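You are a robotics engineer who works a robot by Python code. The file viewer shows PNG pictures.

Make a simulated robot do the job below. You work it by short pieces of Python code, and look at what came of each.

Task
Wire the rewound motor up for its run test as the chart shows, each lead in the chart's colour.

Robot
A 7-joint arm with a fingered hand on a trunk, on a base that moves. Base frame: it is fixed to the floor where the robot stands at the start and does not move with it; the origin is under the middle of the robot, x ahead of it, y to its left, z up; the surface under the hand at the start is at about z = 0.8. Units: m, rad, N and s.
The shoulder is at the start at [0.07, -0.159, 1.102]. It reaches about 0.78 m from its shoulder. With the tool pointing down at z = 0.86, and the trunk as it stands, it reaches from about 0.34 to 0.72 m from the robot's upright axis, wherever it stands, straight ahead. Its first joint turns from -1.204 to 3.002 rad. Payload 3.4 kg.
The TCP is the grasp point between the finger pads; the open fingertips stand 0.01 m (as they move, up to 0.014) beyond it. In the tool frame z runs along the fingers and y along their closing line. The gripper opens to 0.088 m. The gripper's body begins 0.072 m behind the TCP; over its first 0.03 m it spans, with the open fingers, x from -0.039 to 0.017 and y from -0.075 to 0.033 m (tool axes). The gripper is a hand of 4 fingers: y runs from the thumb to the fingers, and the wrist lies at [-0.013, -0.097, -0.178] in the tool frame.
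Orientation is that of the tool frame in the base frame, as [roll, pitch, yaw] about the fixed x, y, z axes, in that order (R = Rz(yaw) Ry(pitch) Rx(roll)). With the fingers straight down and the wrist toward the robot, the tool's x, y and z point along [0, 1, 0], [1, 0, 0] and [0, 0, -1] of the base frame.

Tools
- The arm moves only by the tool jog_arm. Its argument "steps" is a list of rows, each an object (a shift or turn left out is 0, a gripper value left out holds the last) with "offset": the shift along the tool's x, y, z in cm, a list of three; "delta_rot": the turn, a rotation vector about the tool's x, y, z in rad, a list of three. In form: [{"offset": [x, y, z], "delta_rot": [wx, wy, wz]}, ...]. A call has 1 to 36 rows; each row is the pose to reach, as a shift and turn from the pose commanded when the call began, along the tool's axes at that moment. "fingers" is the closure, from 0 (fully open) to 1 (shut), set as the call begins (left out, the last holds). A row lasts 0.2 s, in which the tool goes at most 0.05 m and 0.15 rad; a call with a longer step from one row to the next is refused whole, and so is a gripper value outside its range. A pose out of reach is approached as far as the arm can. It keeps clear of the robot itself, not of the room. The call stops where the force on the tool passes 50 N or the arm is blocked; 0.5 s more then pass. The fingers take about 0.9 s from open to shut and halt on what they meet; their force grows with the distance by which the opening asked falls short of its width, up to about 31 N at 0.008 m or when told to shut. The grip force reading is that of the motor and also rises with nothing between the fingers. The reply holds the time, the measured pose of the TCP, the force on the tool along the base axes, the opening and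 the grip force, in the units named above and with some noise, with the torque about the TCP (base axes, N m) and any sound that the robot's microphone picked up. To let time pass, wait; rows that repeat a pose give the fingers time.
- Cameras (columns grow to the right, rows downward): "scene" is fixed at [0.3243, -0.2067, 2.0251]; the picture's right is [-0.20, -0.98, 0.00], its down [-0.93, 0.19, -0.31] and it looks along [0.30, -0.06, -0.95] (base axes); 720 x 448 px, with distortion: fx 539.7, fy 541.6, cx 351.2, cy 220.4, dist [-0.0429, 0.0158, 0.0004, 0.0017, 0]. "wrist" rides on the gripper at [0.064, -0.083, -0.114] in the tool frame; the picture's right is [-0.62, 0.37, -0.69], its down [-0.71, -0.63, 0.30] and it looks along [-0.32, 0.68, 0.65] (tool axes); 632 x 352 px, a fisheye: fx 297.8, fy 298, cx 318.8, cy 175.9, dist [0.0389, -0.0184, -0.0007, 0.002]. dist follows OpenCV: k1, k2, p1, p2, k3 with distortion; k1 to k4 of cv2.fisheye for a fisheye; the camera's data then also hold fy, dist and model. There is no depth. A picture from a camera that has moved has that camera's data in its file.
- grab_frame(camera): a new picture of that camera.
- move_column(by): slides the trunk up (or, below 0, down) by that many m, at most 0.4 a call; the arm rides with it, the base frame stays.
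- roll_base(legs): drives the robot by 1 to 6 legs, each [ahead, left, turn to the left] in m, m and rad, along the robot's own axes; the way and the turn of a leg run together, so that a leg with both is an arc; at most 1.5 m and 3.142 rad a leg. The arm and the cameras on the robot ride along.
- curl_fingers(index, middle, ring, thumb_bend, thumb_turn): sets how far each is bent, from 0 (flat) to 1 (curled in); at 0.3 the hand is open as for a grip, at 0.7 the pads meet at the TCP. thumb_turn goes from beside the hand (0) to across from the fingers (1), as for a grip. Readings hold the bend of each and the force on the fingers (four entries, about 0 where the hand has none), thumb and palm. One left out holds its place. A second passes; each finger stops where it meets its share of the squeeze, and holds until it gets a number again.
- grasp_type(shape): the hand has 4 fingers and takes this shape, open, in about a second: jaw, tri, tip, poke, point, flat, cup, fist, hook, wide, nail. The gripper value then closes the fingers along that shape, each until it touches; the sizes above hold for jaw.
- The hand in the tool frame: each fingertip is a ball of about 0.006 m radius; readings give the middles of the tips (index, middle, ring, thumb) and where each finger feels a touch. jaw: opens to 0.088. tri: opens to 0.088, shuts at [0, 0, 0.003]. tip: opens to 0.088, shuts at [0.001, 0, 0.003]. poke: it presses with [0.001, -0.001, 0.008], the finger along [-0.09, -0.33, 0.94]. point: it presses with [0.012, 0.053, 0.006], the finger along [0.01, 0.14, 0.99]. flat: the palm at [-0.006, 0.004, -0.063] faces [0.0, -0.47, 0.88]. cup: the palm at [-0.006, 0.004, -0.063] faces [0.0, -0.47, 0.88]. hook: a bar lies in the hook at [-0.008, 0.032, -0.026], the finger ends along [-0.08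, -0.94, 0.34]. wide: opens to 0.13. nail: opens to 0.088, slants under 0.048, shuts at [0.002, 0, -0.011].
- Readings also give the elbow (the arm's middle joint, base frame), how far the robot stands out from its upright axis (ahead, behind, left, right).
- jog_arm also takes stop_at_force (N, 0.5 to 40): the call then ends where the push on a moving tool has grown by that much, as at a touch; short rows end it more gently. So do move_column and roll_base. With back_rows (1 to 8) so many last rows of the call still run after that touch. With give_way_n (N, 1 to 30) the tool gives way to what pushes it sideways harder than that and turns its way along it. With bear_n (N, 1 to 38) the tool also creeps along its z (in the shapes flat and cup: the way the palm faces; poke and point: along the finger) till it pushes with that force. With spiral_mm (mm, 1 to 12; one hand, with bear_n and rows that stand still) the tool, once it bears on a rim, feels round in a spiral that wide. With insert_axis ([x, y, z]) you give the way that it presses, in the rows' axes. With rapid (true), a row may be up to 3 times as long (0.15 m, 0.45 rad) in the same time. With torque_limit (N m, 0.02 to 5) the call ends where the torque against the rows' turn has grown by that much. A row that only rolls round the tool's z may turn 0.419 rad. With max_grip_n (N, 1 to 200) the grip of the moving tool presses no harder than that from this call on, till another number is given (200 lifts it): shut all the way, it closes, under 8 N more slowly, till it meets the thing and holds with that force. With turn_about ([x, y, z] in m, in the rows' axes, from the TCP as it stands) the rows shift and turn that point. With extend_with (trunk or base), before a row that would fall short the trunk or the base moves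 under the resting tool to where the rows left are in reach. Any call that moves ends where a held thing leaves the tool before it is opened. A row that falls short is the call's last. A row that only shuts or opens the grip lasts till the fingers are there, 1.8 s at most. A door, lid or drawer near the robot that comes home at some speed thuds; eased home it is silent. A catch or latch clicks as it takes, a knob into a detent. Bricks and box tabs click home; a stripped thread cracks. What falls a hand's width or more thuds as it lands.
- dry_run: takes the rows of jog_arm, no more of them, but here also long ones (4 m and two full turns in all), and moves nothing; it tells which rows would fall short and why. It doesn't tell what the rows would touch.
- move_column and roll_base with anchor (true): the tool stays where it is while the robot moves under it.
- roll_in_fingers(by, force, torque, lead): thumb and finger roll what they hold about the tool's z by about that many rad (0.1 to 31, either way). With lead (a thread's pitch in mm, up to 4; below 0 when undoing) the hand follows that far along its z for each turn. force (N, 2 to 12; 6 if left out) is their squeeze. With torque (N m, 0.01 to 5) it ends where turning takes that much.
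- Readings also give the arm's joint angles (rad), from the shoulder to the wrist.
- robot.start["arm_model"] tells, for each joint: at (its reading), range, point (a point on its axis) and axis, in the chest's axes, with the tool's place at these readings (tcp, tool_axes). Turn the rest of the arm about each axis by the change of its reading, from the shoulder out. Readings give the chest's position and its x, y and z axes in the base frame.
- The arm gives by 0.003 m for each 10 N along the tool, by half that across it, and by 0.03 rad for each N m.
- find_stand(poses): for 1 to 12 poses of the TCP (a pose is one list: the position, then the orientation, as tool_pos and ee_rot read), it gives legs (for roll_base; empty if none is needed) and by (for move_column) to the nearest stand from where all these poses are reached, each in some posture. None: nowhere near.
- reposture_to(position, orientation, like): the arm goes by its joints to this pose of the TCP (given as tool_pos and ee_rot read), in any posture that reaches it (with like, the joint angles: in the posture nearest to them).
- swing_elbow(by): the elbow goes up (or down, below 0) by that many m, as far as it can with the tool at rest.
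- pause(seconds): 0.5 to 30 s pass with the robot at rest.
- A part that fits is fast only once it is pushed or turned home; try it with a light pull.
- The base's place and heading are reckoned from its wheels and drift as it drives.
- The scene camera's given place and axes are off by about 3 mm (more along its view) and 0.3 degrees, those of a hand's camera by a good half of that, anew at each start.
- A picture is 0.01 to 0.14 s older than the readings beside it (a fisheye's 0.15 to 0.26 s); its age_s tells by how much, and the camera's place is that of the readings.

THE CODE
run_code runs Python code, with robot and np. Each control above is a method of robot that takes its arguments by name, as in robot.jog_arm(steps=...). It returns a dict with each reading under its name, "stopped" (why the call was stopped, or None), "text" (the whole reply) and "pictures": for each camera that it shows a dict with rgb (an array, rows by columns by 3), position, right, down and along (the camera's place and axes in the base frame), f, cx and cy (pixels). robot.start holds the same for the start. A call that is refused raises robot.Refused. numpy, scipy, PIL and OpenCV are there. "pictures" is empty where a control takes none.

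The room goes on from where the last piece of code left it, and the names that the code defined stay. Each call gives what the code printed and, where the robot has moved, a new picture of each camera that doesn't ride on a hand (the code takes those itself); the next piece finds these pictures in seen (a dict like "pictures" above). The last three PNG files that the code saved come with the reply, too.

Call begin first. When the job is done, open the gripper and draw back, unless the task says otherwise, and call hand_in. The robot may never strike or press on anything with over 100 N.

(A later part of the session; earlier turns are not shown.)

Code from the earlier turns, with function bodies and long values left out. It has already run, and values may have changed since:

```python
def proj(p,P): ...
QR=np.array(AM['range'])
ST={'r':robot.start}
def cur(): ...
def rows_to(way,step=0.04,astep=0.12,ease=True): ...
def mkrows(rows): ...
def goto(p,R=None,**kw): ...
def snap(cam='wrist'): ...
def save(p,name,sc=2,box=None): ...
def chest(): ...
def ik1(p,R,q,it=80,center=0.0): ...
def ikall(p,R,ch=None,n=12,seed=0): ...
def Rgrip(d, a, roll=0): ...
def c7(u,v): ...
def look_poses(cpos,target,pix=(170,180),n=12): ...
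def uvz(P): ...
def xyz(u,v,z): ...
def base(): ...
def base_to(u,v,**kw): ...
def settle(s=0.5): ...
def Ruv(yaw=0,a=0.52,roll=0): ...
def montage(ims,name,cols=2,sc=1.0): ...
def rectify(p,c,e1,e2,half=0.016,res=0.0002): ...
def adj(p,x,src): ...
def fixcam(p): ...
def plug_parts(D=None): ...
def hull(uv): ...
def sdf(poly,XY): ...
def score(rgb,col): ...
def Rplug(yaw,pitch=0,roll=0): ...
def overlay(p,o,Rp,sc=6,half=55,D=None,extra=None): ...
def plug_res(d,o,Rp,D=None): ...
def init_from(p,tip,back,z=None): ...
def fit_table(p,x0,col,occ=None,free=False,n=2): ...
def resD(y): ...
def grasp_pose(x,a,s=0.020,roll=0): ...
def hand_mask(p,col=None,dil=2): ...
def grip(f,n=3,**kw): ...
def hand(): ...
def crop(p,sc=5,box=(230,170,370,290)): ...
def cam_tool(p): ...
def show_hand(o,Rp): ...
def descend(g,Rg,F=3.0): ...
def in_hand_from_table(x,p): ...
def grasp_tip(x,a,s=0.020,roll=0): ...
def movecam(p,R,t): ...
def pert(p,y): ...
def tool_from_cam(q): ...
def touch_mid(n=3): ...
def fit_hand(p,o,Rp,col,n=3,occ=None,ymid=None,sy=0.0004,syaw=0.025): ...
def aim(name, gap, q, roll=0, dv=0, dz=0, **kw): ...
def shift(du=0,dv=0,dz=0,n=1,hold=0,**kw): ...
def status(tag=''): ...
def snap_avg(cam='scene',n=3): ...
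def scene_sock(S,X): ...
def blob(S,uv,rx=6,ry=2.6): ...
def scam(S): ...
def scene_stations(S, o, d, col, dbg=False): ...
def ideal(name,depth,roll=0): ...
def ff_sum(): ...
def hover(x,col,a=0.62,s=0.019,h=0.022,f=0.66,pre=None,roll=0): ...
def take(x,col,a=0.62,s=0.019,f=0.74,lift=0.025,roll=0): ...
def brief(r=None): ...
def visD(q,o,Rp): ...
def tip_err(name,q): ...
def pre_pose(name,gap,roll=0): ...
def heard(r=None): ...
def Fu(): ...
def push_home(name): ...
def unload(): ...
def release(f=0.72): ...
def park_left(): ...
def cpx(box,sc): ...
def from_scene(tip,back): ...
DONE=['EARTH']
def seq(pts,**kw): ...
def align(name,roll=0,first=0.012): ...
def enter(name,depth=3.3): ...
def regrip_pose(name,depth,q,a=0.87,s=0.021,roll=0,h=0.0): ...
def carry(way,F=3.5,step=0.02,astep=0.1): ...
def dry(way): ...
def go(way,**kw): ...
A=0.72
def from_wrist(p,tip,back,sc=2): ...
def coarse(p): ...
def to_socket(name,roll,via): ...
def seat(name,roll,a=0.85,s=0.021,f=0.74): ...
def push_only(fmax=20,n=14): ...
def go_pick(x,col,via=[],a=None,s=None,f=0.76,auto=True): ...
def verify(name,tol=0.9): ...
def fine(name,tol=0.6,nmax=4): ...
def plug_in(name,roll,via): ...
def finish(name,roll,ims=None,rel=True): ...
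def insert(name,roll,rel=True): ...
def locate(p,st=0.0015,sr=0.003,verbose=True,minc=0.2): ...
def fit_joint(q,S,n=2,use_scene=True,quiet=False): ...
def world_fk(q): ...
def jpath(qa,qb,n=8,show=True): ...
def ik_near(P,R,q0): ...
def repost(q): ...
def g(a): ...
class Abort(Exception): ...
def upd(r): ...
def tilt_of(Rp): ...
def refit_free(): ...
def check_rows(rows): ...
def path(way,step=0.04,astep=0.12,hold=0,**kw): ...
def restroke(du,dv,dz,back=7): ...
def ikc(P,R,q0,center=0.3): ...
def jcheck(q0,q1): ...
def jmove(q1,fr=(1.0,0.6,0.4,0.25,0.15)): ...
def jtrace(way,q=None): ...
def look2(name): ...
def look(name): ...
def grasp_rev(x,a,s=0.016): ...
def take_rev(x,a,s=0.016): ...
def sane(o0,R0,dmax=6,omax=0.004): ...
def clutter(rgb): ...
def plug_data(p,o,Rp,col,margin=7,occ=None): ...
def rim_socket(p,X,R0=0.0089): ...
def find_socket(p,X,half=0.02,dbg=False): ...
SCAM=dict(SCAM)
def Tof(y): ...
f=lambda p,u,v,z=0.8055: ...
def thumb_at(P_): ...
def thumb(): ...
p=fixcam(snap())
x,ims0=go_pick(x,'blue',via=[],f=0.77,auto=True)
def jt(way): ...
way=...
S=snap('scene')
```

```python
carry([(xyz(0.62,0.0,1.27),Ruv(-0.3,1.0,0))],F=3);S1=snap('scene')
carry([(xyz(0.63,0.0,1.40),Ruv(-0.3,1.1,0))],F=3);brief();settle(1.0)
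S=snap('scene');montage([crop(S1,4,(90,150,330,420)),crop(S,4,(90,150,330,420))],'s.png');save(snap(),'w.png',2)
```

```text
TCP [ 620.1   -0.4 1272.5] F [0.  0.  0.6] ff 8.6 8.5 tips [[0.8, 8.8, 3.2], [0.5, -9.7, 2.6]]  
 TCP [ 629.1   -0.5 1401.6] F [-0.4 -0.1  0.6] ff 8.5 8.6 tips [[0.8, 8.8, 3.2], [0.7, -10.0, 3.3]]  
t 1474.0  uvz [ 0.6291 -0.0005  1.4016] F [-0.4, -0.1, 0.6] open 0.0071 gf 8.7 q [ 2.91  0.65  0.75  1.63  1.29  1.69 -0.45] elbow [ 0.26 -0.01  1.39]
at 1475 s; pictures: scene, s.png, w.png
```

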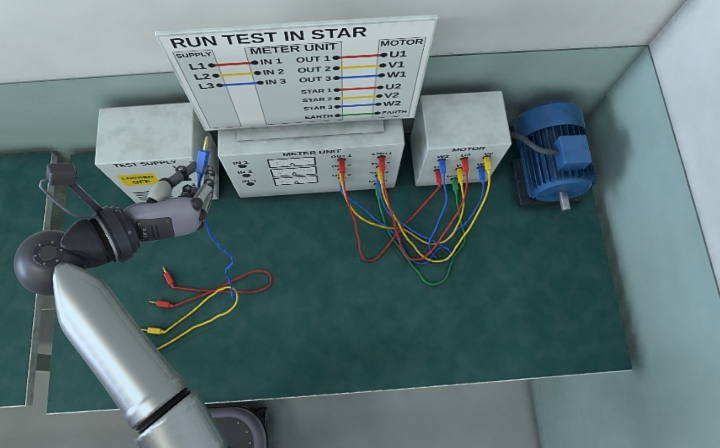

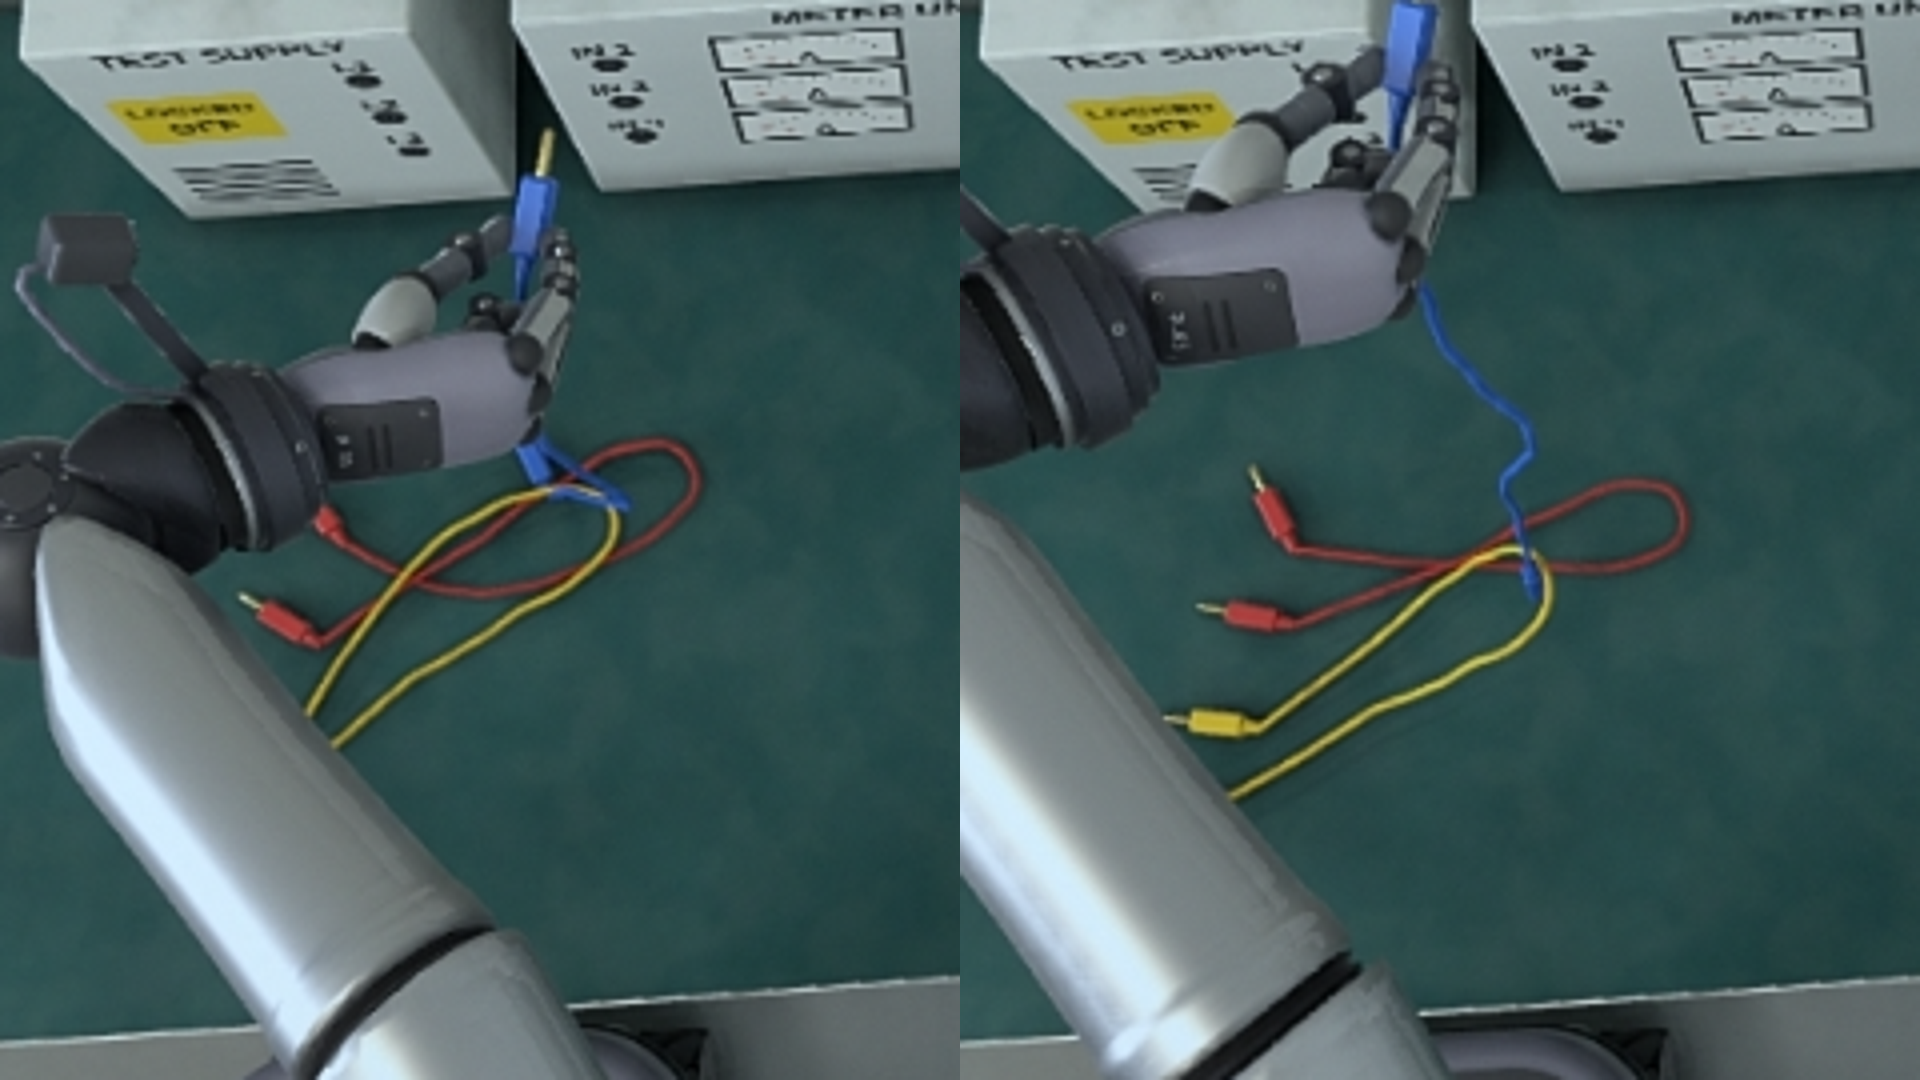

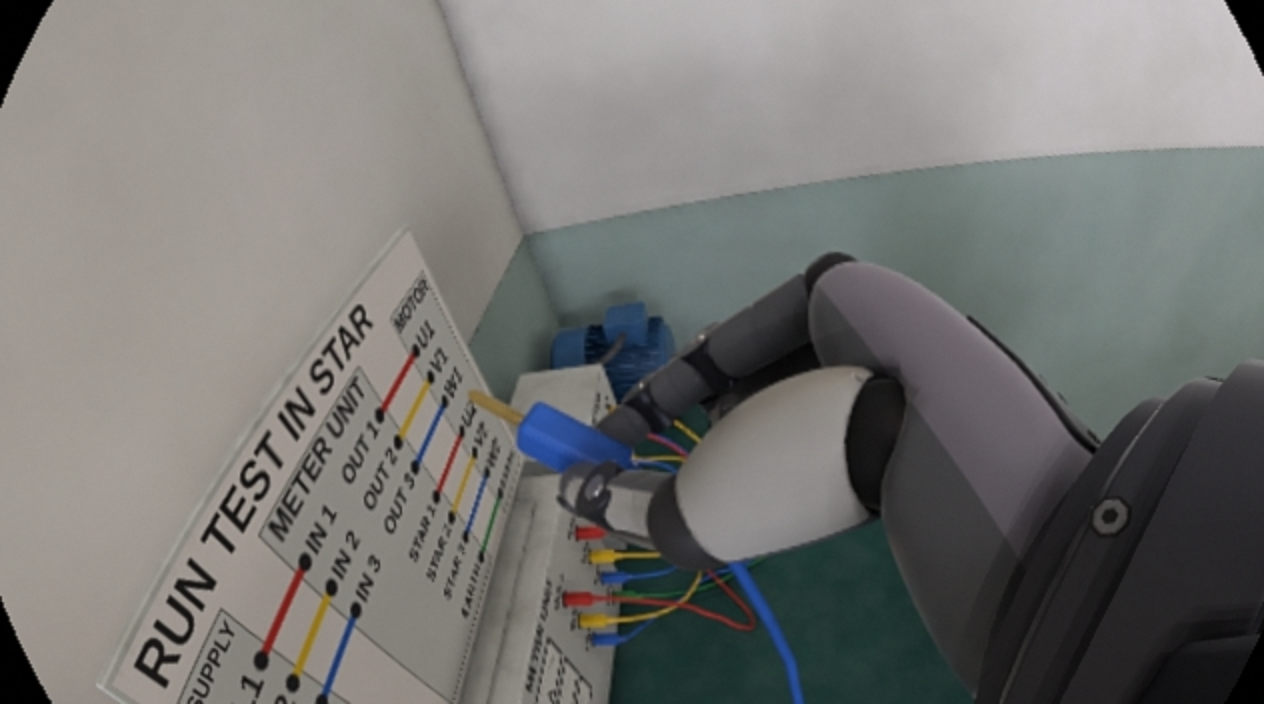

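```python
print(proj(SCAM,xyz(0.57,0.01,0.87)))
way=[(xyz(0.64,0.01,1.49),Ruv(-0.3,1.15,0))];print(dry(way),jt(way))
carry(way,F=3);settle(1.5);brief()
S=snap_avg('scene',2);save(S,'s.png',8,(120,200,320,380))
```

```text
[257.5219 294.1206]
every row is in reach ([2.7, 0.58, 1.12, 1.26, 1.07, 1.81, -0.72], 0.18, 0.0)
 TCP [ 640.2    9.4 1488.6] F [0.1 0.2 0.8] ff 8.7 8.7 tips [[0.8, 8.8, 3.2], [0.3, -10.9, 2.4]]  
t 1481.0  uvz [0.64   0.0092 1.4886] F [0.2, 0.5, 0.6] open 0.0077 gf 8.8 q [ 2.87  0.48  0.81  1.26  1.32  1.65 -0.65] elbow [0.28 0.03 1.42]
at 1481 s; pictures: scene, s.png
```

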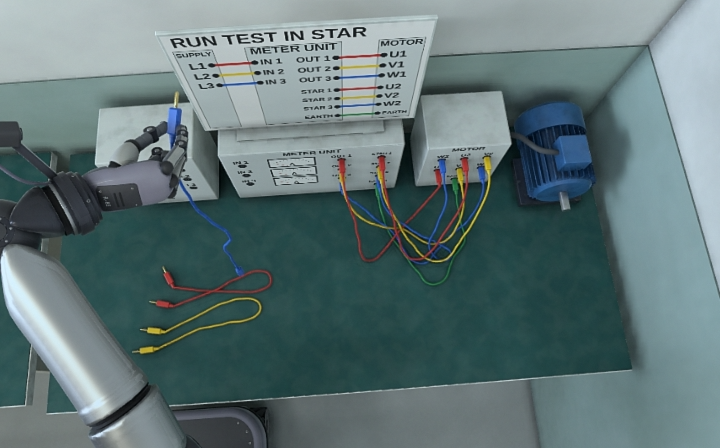

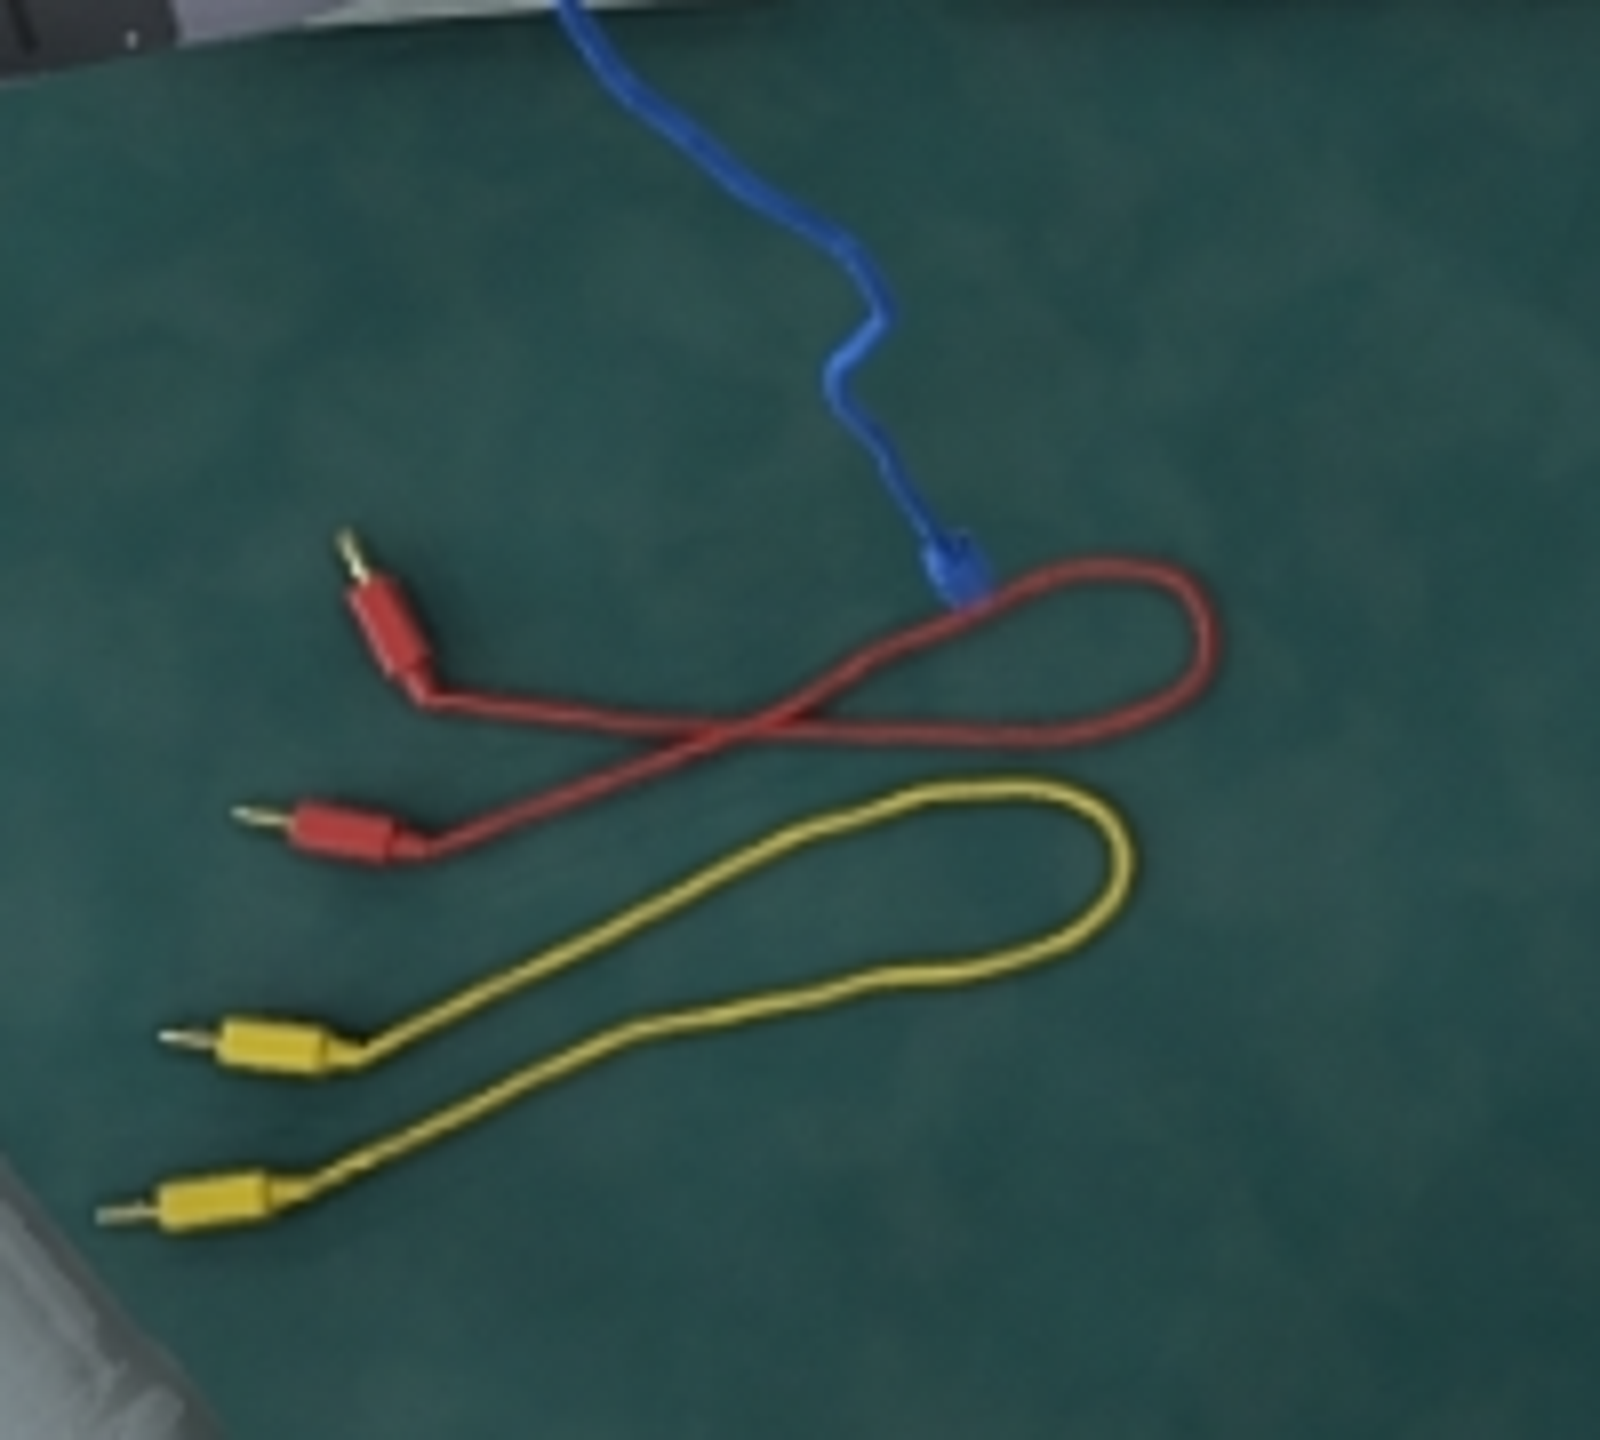

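```python
way=[(xyz(0.68,-0.09,1.46),Ruv(-0.3,1.1)),(xyz(0.75,-0.10,1.40),Ruv(-0.2,1.0))]
way2=[(xyz(0.72,-0.10,1.35),Ruv(-0.2,0.9)),(xyz(0.64,-0.10,1.29),Ruv(-0.2,0.7)),(xyz(0.56,-0.10,1.18),Ruv(-0.2,0.4))]
print(dry(way+way2),jt(way+way2))
go(way,step=0.012,astep=0.05);settle(1.5);S1=snap('scene')
go(way2,step=0.01,astep=0.05);settle();brief()
S=snap('scene');montage([crop(S1,4,(150,120,390,390)),crop(S,4,(150,120,390,390))],'s.png');save(snap(),'w.png',2)
```

```text
every row is in reach ([2.54, 1.31, 1.02, 1.91, 1.13, 1.99, -0.95], 0.02, 0.0027)
t 1494.0  uvz [ 0.56   -0.0999  1.1796] F [-0.3, -0.4, 0.3] open 0.0058 gf 9.1 q [ 2.88  1.2   0.61  1.91  1.26  1.87 -0.89] elbow [ 0.24 -0.11  1.27]
at 1494 s; pictures: scene, s.png, w.png
```

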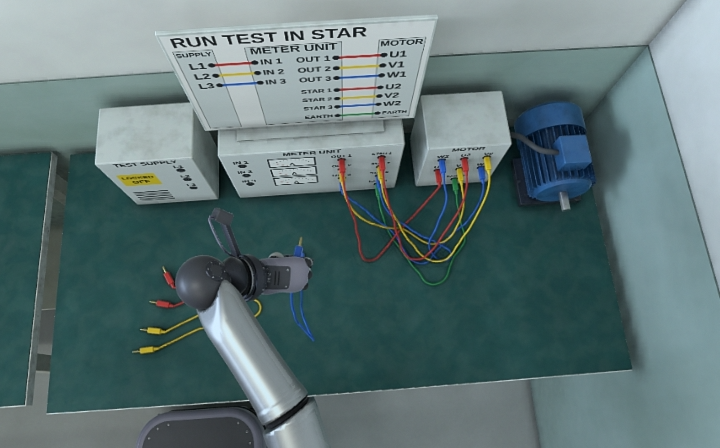

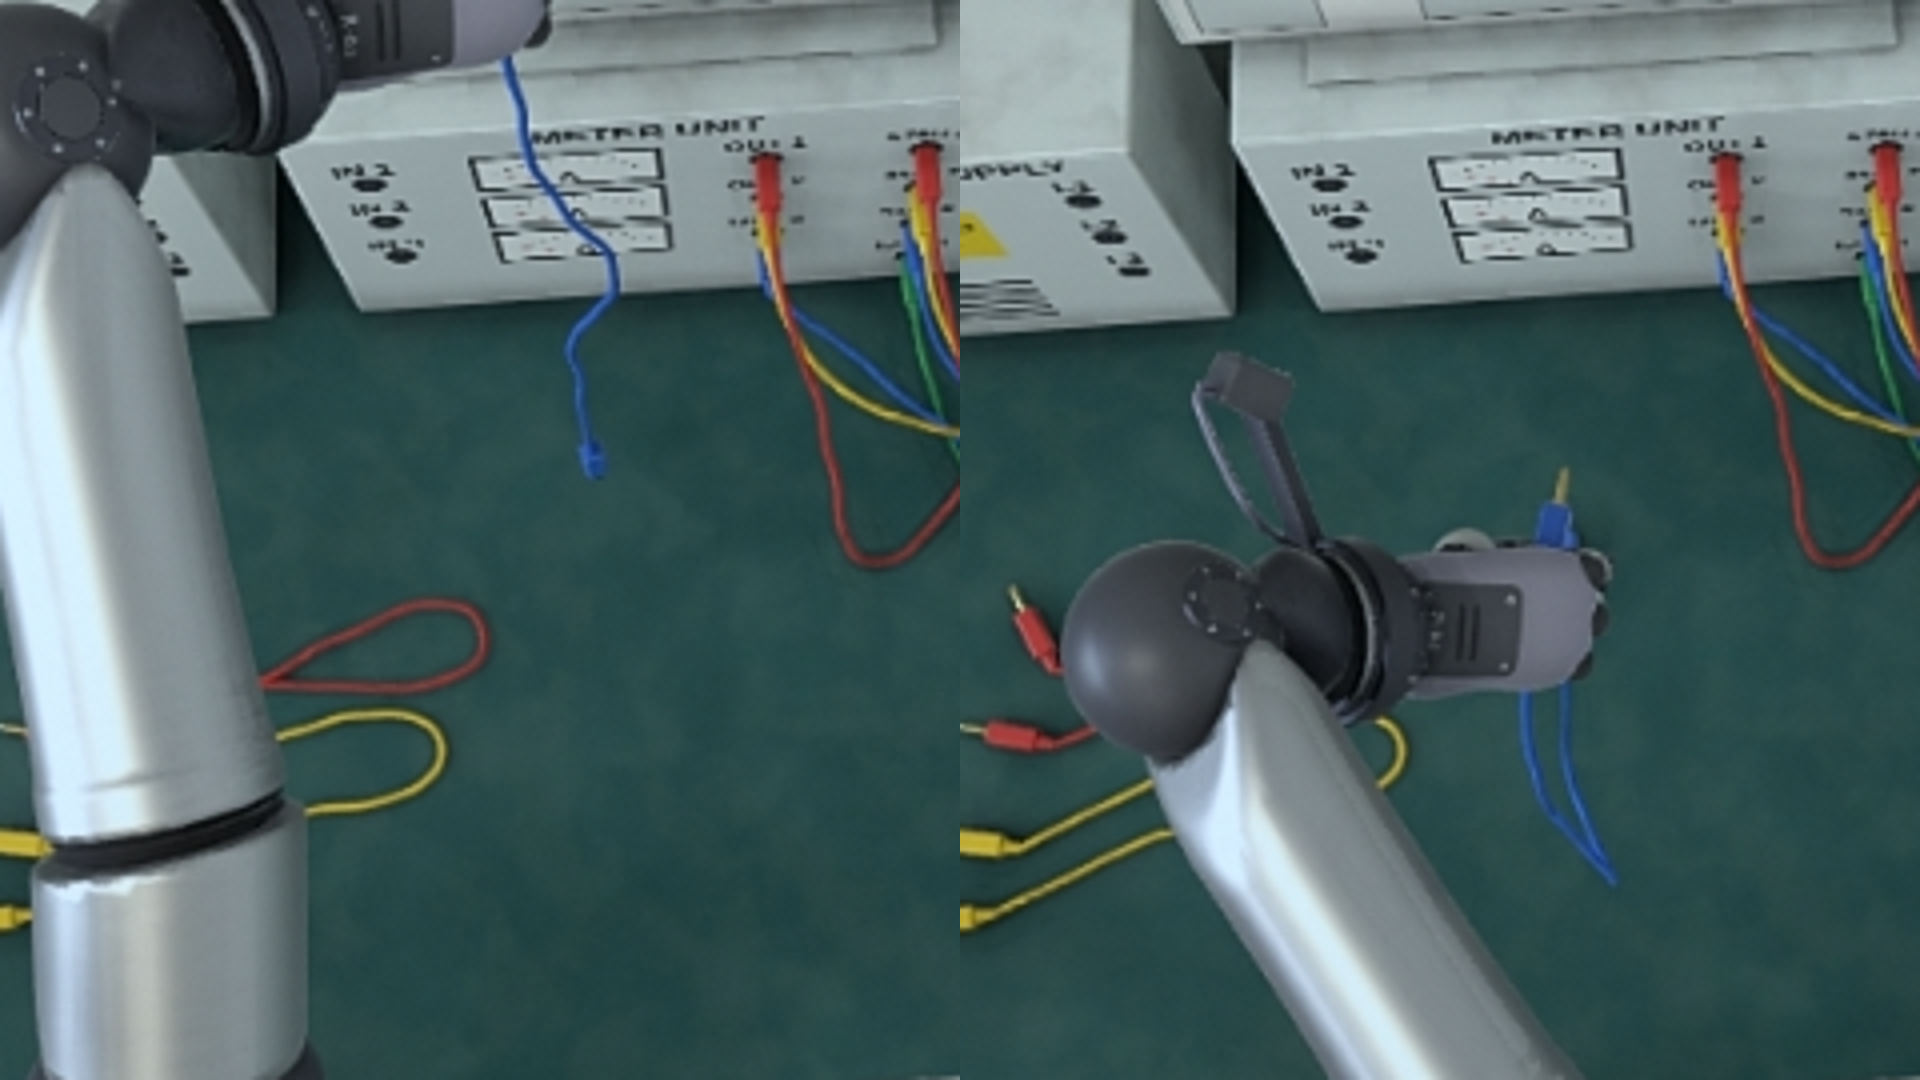

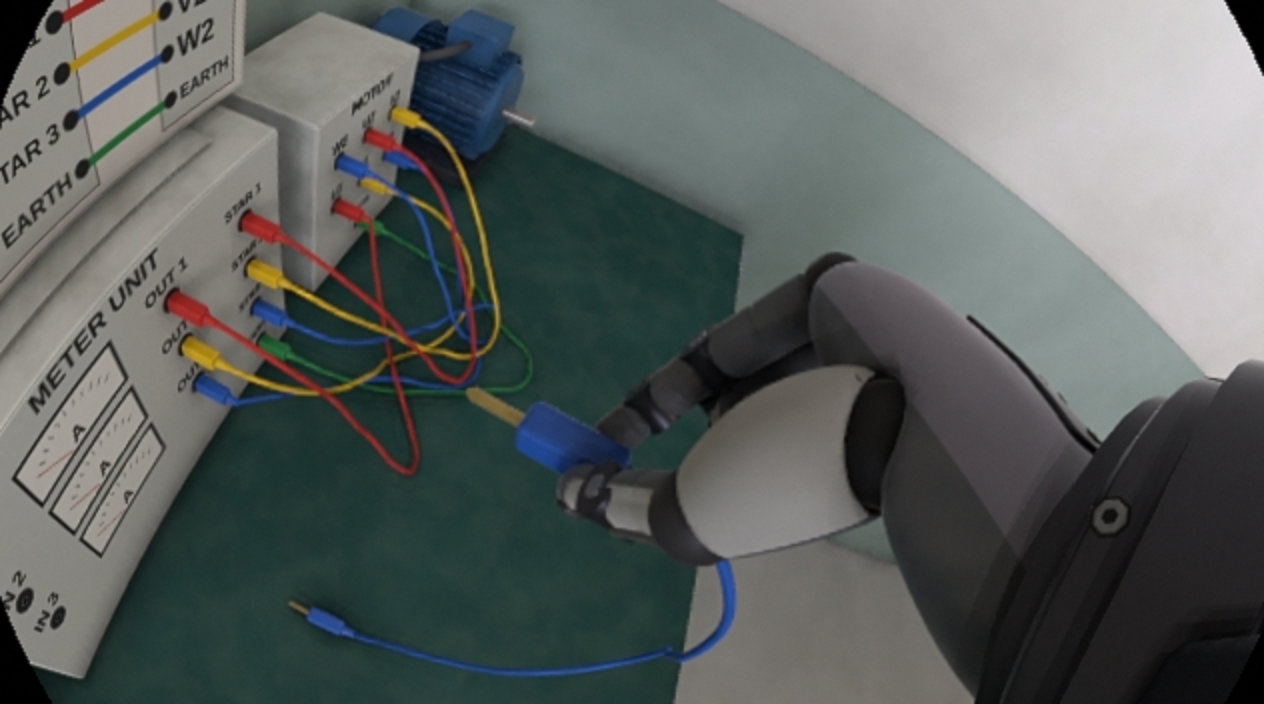

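```python
way=[(xyz(0.58,-0.06,1.02),Ruv(-0.1,0.4)),(xyz(0.65,-0.04,0.88),Ruv(0,0.4)),(xyz(0.69,-0.035,0.83),Ruv(0,0.42))]
go(way,step=0.012,astep=0.05);t,Rr=cur()
carry([(xyz(0.695,-0.035,0.812),Rr)],F=1.5,step=0.003)
grip(0.7,5);t,Rr=cur();path([(t+[0,0,0.03],Rr),(t+xyz(-0.02,0,0.09),Ruv(0.1,0.6))],step=0.015,hold=1);settle();brief()
p=fixcam(snap());save(p,'w.png',2)
```

```text
TCP [696.4 -34.4 813.6] F [0.1 0.1 0.4] ff 8.6 8.5 tips [[0.8, 8.8, 3.2], [-0.7, -9.4, 2.6]]  
t 1508.5  uvz [ 0.6758 -0.0346  0.9036] F [-0.6, 0.1, -1.0] open 0.0261 gf 0.2 q [ 2.03  0.92  0.54  1.81  0.72  1.1  -0.19] elbow [ 0.36 -0.07  1.23]
at 1508 s; pictures: scene, w.png
```

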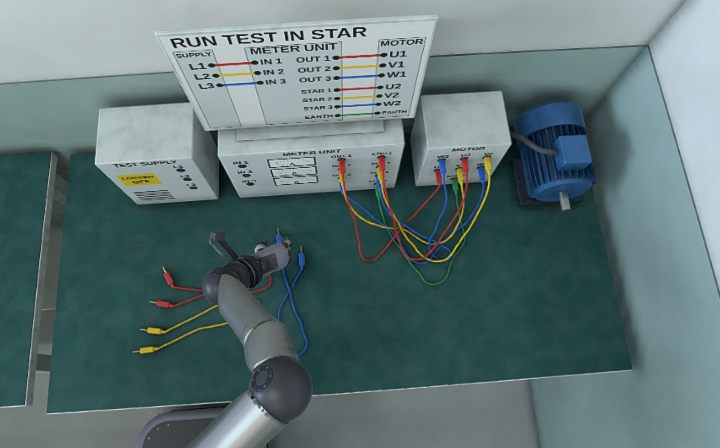

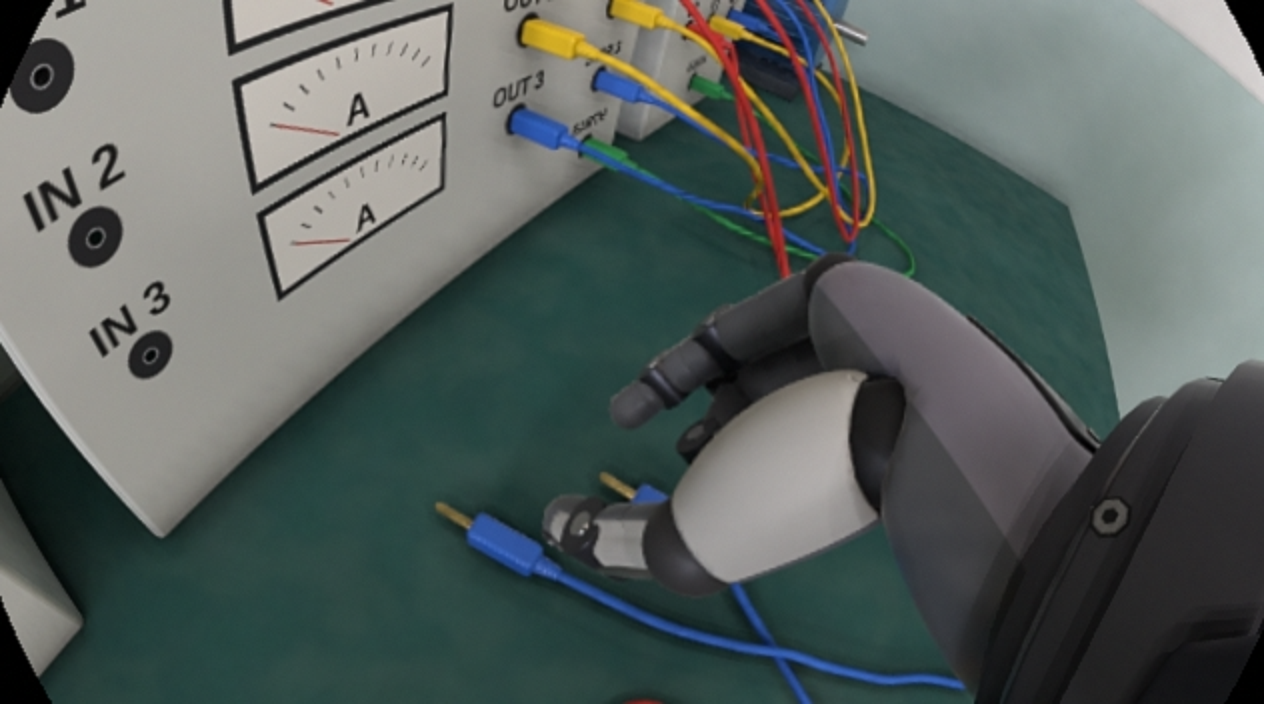

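```python
x=from_wrist(p,(437,507),(538,560))
x,ims0=go_pick(x,'blue',via=[],f=0.76,auto=True);brief()
if ims0:
    via=[(xyz(0.69,-0.01,0.90),Ruv(0,A)),(xyz(0.70,0.14,0.91),Ruv(0,A))]
    ims=to_socket('L3',0.0,via);montage(ims,'a.png');brief()
```

```text
plug face uvz [ 0.719 -0.033  0.806] yaw rel 6
hover fit shift mm [1.2 0.3] deg -3.3 rms 0.097 pose err [-0.4  0.6  0.2]
t 1510.2  uvz [ 0.6928 -0.0358  0.8316] F [0.7, -0.8, 0.5] open 0.0285 gf 0.0 q [1.74 0.82 0.57 1.63 0.48 1.01 0.12] elbow [ 0.39 -0.05  1.18]
down 1 TCP-g [-0.7 -1.   0.4] ff [0.0, 0.1, 0.0, 0.0, 1.6, 0.1]
in hand: face [16.7 -0.5 20.4] tip [30.2 -0.7 32.2] tilt 41.2 yaw -0.7 roll 0.3
open 0.0072 gf 9.2 ff [8.0, 0.0, 0.0, 0.0, 8.4, 0.0] tips [[1.1, 9.2, 3.4], [-7.5, -1.4, -49.4], [1.3, -9.9, 2.0]] touch [[0.0011, 0.0059, 0.0034], None, None, [0.0008, -0.0061, 0.0034]] F [0.33, 0.0, 0.54]
open 0.0068 gf 8.9 ff [8.0, 0.0, 0.0, 0.0, 8.2, 0.1] tips [[1.1, 9.2, 3.4], [-7.5, -1.4, -49.4], [1.3, -9.9, 2.0]] touch [[0.0008, 0.0058, 0.0036], None, None, [0.0013, -0.007, 0.0029]] F [-0.38, 0.0, 0.33]
in hand: face [15.9 -0.2 20.7] tip [29.2 -0.2 32.9] tilt 42.6 yaw 0.0 roll 0.1
t 1519.2  uvz [ 0.6947 -0.0353  0.8344] F [-0.1, -0.2, -0.5] open 0.0068 gf 8.9 q [1.74 0.8  0.58 1.62 0.53 1.05 0.12] elbow [ 0.39 -0.04  1.18]
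 TCP [726.8 148.5 900.7] F [-0.7 -0.7 -0.6] ff 8.1 8.0 tips [[1.1, 9.2, 3.4], [1.3, -9.9, 2.0]]  
in hand: face [16.2 -0.3 20.4] tip [29.6 -0.3 32.4] tilt 41.8 yaw -0.1 roll -0.0
t 1524.0  uvz [0.7487 0.1495 0.8885] F [0.2, 0.0, -0.1] open 0.0068 gf 9.8 q [1.68 0.34 0.86 1.42 0.89 1.36 0.06] elbow [0.46 0.07 1.18]
locate ['L2', 'L3', 'IN2', 'IN3'] dt [-0.1 -1.4 -0.2] dr [0.3 1.8 1.1] rms px 0.04
  scene [(37, -0.23), (86, -0.54)] used 1 in hand: face [16.8 -1.2 19.1] tip [30.6 -1.8 30.6] tilt 39.8 yaw -1.8 roll -0.1
  tip rel L3 (u,v,z) mm [-28.7   1.5   1.6] yaw,pitch deg [1.9 1.9]
locate ['L2', 'L3', 'IN2', 'IN3'] dt [-0.8 -1.1 -0.7] dr [0.9 2.  0.2] rms px 0.03
  scene [(25, -0.48), (88, -0.73)] used 1 in hand: face [16.5 -0.8 19.6] tip [30.1 -1.1 31.4] tilt 40.9 yaw -1.0 roll 0.0
  tip rel L3 (u,v,z) mm [-12.2  -0.8  -1.5] yaw,pitch deg [-1.  -1.3]
locate ['L1', 'L2', 'L3', 'IN2', 'IN3'] dt [-0.7 -1.7 -0.6] dr [2.7 0.4 1.1] rms px 0.07
  scene [(22, 0.04), (91, -0.18)] used 2 in hand: face [17.  -1.1 18.4] tip [30.5 -1.  30.4] tilt 41.8 yaw 0.1 roll 0.1
  tip rel L3 (u,v,z) mm [-3.5 -0.4  0.9] yaw,pitch deg [-2.  -2.2]
locate ['L1', 'L2', 'L3', 'IN2', 'IN3'] dt [-0.4 -0.4 -0.3] dr [ 2.3  2.2 -0. ] rms px 0.09
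  scene [(22, 0.07), (92, -0.19)] used 2 in hand: face [17.3 -1.1 18.3] tip [31.1 -1.1 29.9] tilt 40.1 yaw -0.1 roll -0.1
  tip rel L3 (u,v,z) mm [-2.   0.7  1.2] yaw,pitch deg [-1.8 -0.5]
locate ['L1', 'L2', 'L3', 'IN2', 'IN3'] dt [ 0.5 -0.9 -0.4] dr [3.4 1.1 0.4] rms px 0.09
  scene [(25, 0.04), (92, -0.15)] used 2 in hand: face [16.6 -1.7 18.3] tip [29.8 -2.  30.5] tilt 42.5 yaw -1.0 roll -0.1
  tip rel L3 (u,v,z) mm [-4.   0.9 -0.4] yaw,pitch deg [-0.9 -3. ]
locate ['L1', 'L2', 'L3', 'IN2', 'IN3'] dt [-0.4 -0.6  1. ] dr [2.4 1.9 0.2] rms px 0.08
  scene [(25, 0.06), (91, -0.17)] used 2 in hand: face [16.7 -1.4 18.7] tip [30.2 -1.7 30.6] tilt 41.3 yaw -0.9 roll -0.1
  tip rel L3 (u,v,z) mm [-2.5 -0.6 -0.8] yaw,pitch deg [-1.  -1.7]
t 1534.6  uvz [0.7765 0.1482 0.8877] F [-0.2, -0.5, -0.3] open 0.0072 gf 8.4 q [ 1.64  0.27  0.88  1.21  0.97  1.32 -0.07] elbow [0.47 0.09 1.18]
at 1535 s; pictures: scene, f.png, a.png
```

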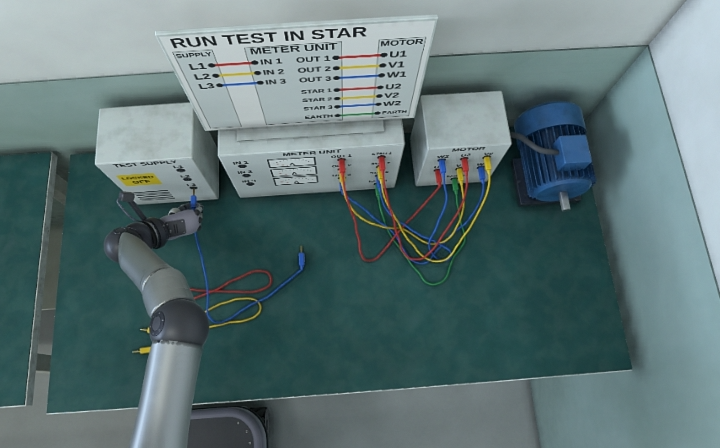

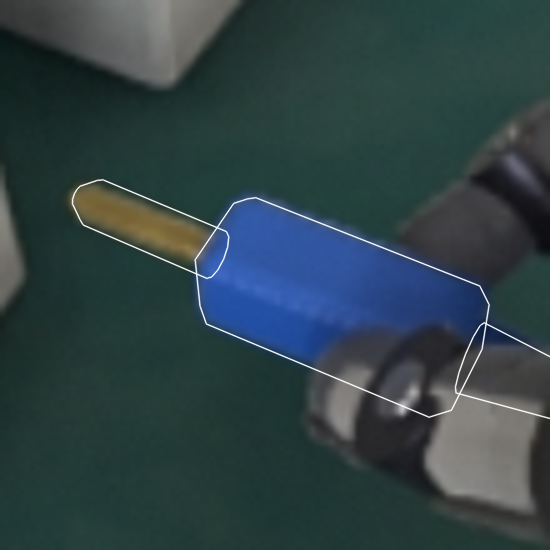

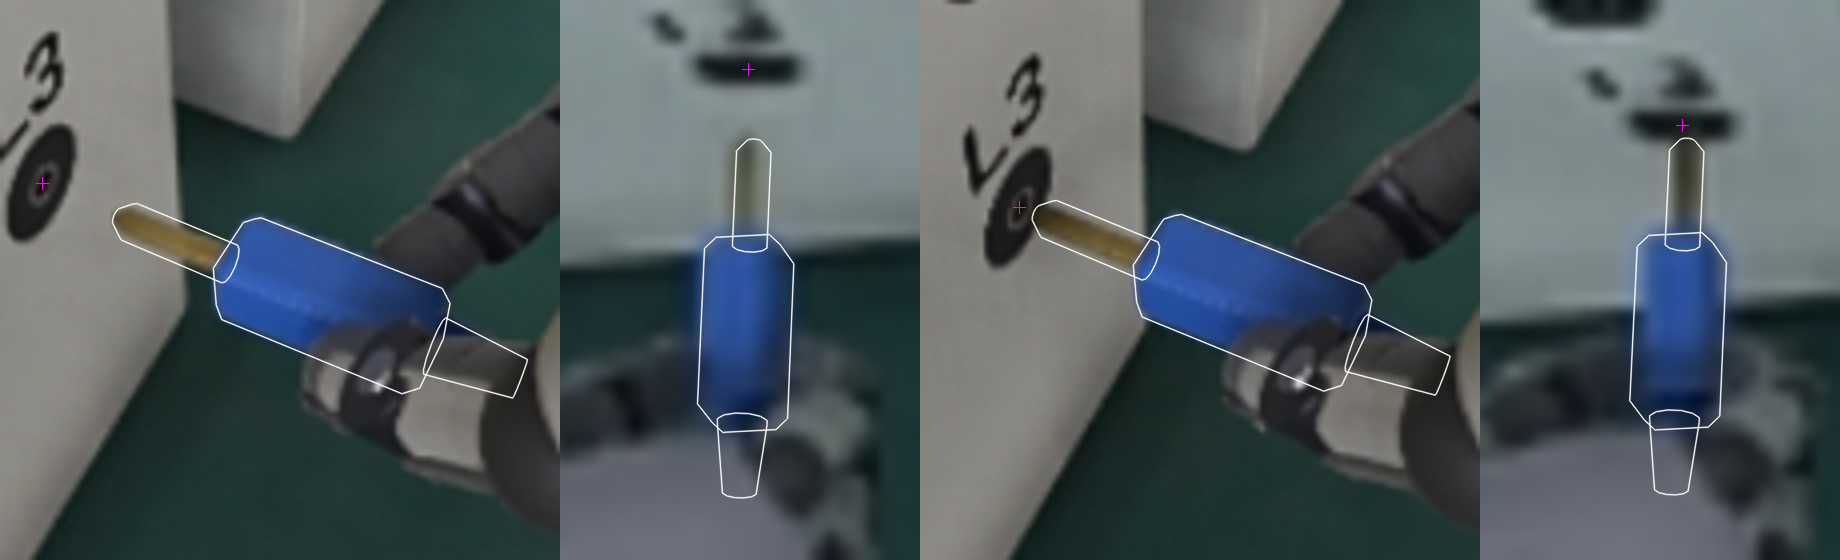

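```python
ok,im1=enter('L3');save(im1,'a.png',1.5)
if ok and Fu()>-2:
    print(finish('L3',0.0,[im1]),DONE);brief()
```

```text
enter TCP [781.  148.3 888.9] F [-0.2  0.  -0.4] ff 8.5 8.4 tips [[1.1, 9.2, 3.4], [0.5, -10.0, 1.8]]  
locate ['L1', 'L2', 'L3', 'IN2', 'IN3'] dt [-0.3 -0.7 -0.3] dr [2.1 2.9 0.6] rms px 0.09
  scene [(20, 0.07), (89, -0.19)] used 2 in hand: face [17.2 -1.3 18.1] tip [31.1 -1.5 29.6] tilt 39.8 yaw -0.6 roll -0.1
  tip rel L3 (u,v,z) mm [2.3 0.2 0.5] yaw,pitch deg [-1.3 -0.3]
IN
mid TCP [789.2 147.8 888.1] F [-2.2 -0.2 -0.1] ff 18.1 17.9 tips [[1.2, 8.1, 2.6], [0.5, -10.0, 1.8]]  
at catch TCP [792.6 148.9 889. ] F [-5.9 -0.1  0.5] ff 18.9 18.9 tips [[1.2, 8.1, 2.6], [0.1, -10.6, 2.2]]  
unloaded TCP [789.2 148.4 888.7] F [ 0.6  0.6 -0.3] ff 8.2 8.9 tips [[2.4, 9.0, 3.0], [2.4, -11.2, 3.1]]  
locate ['L1', 'L2', 'L3', 'IN2', 'IN3'] dt [ 0.5 -1.6  0.2] dr [ 2.1  1.8 -1.6] rms px 0.04
locate ['L1', 'L2', 'L3', 'IN2', 'IN3'] dt [-0.8 -0.9  0.3] dr [ 2.3  1.2 -0.2] rms px 0.04
regrip off [-0.6  0.2 -0.2]
open 0.0047 gf 21.9 ff [21.7, 0.0, 0.1, 0.1, 20.8, 0.1] tips [[0.4, 6.3, 4.1], [-7.4, -2.5, -48.7], [1.6, -10.7, 2.2]] touch [[0.0011, 0.0052, 0.0029], None, None, [0.0018, -0.007, 0.0024]] F [-0.29, -0.86, -0.3]
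  push 0 [-2.9 -0.7 -0.4] 793.3  [-0.01  0.01 -0.07] [0.4, 0.0]
  push 1 [-5.4 -1.   0.2] 792.6  [-0.01  0.04 -0.03] [0.4, 0.0]
  push 2 [-8.5 -0.8  0.1] 793.2  [-0.05  0.   -0.06] [0.4, -1.1]
  push 3 [-10.4  -0.5  -0.1] 794.6  [-0.01  0.   -0.05] [0.4, -1.1]
  push 4 [-8.8 -0.5  0.4] 797.5 heard: snap [ 0.01  0.01 -0.03] [0.4, 0.1]
  push 5 [-9.7 -0.3 -0.1] 798.1  [-0.02  0.03 -0.01] [0.4, 0.1]
  push 6 [-13.   -0.3   0.3] 798.6  [ 0.01  0.03 -0.05] [0.4, 0.1]
unloaded TCP [796.1 148.  887.1] F [0.8 0.6 0.2] ff 19.7 20.6 tips [[0.4, 6.3, 4.1], [3.0, -10.5, 2.2]]  
True ['EARTH', 'MEARTH', 'W1', 'OUT3', 'OUT2', 'V1', 'U1', 'OUT1', 'W2', 'STAR3', 'STAR2', 'V2', 'U2', 'STAR1', 'L3']
t 1559.7  uvz [0.7461 0.1475 0.9472] F [1.1, -0.1, -0.4] open 0.0257 gf 0.0 q [1.84 0.4  0.84 1.6  0.86 1.42 0.15] elbow [0.45 0.05 1.21]
at 1560 s; pictures: scene, a.png, m.png
```

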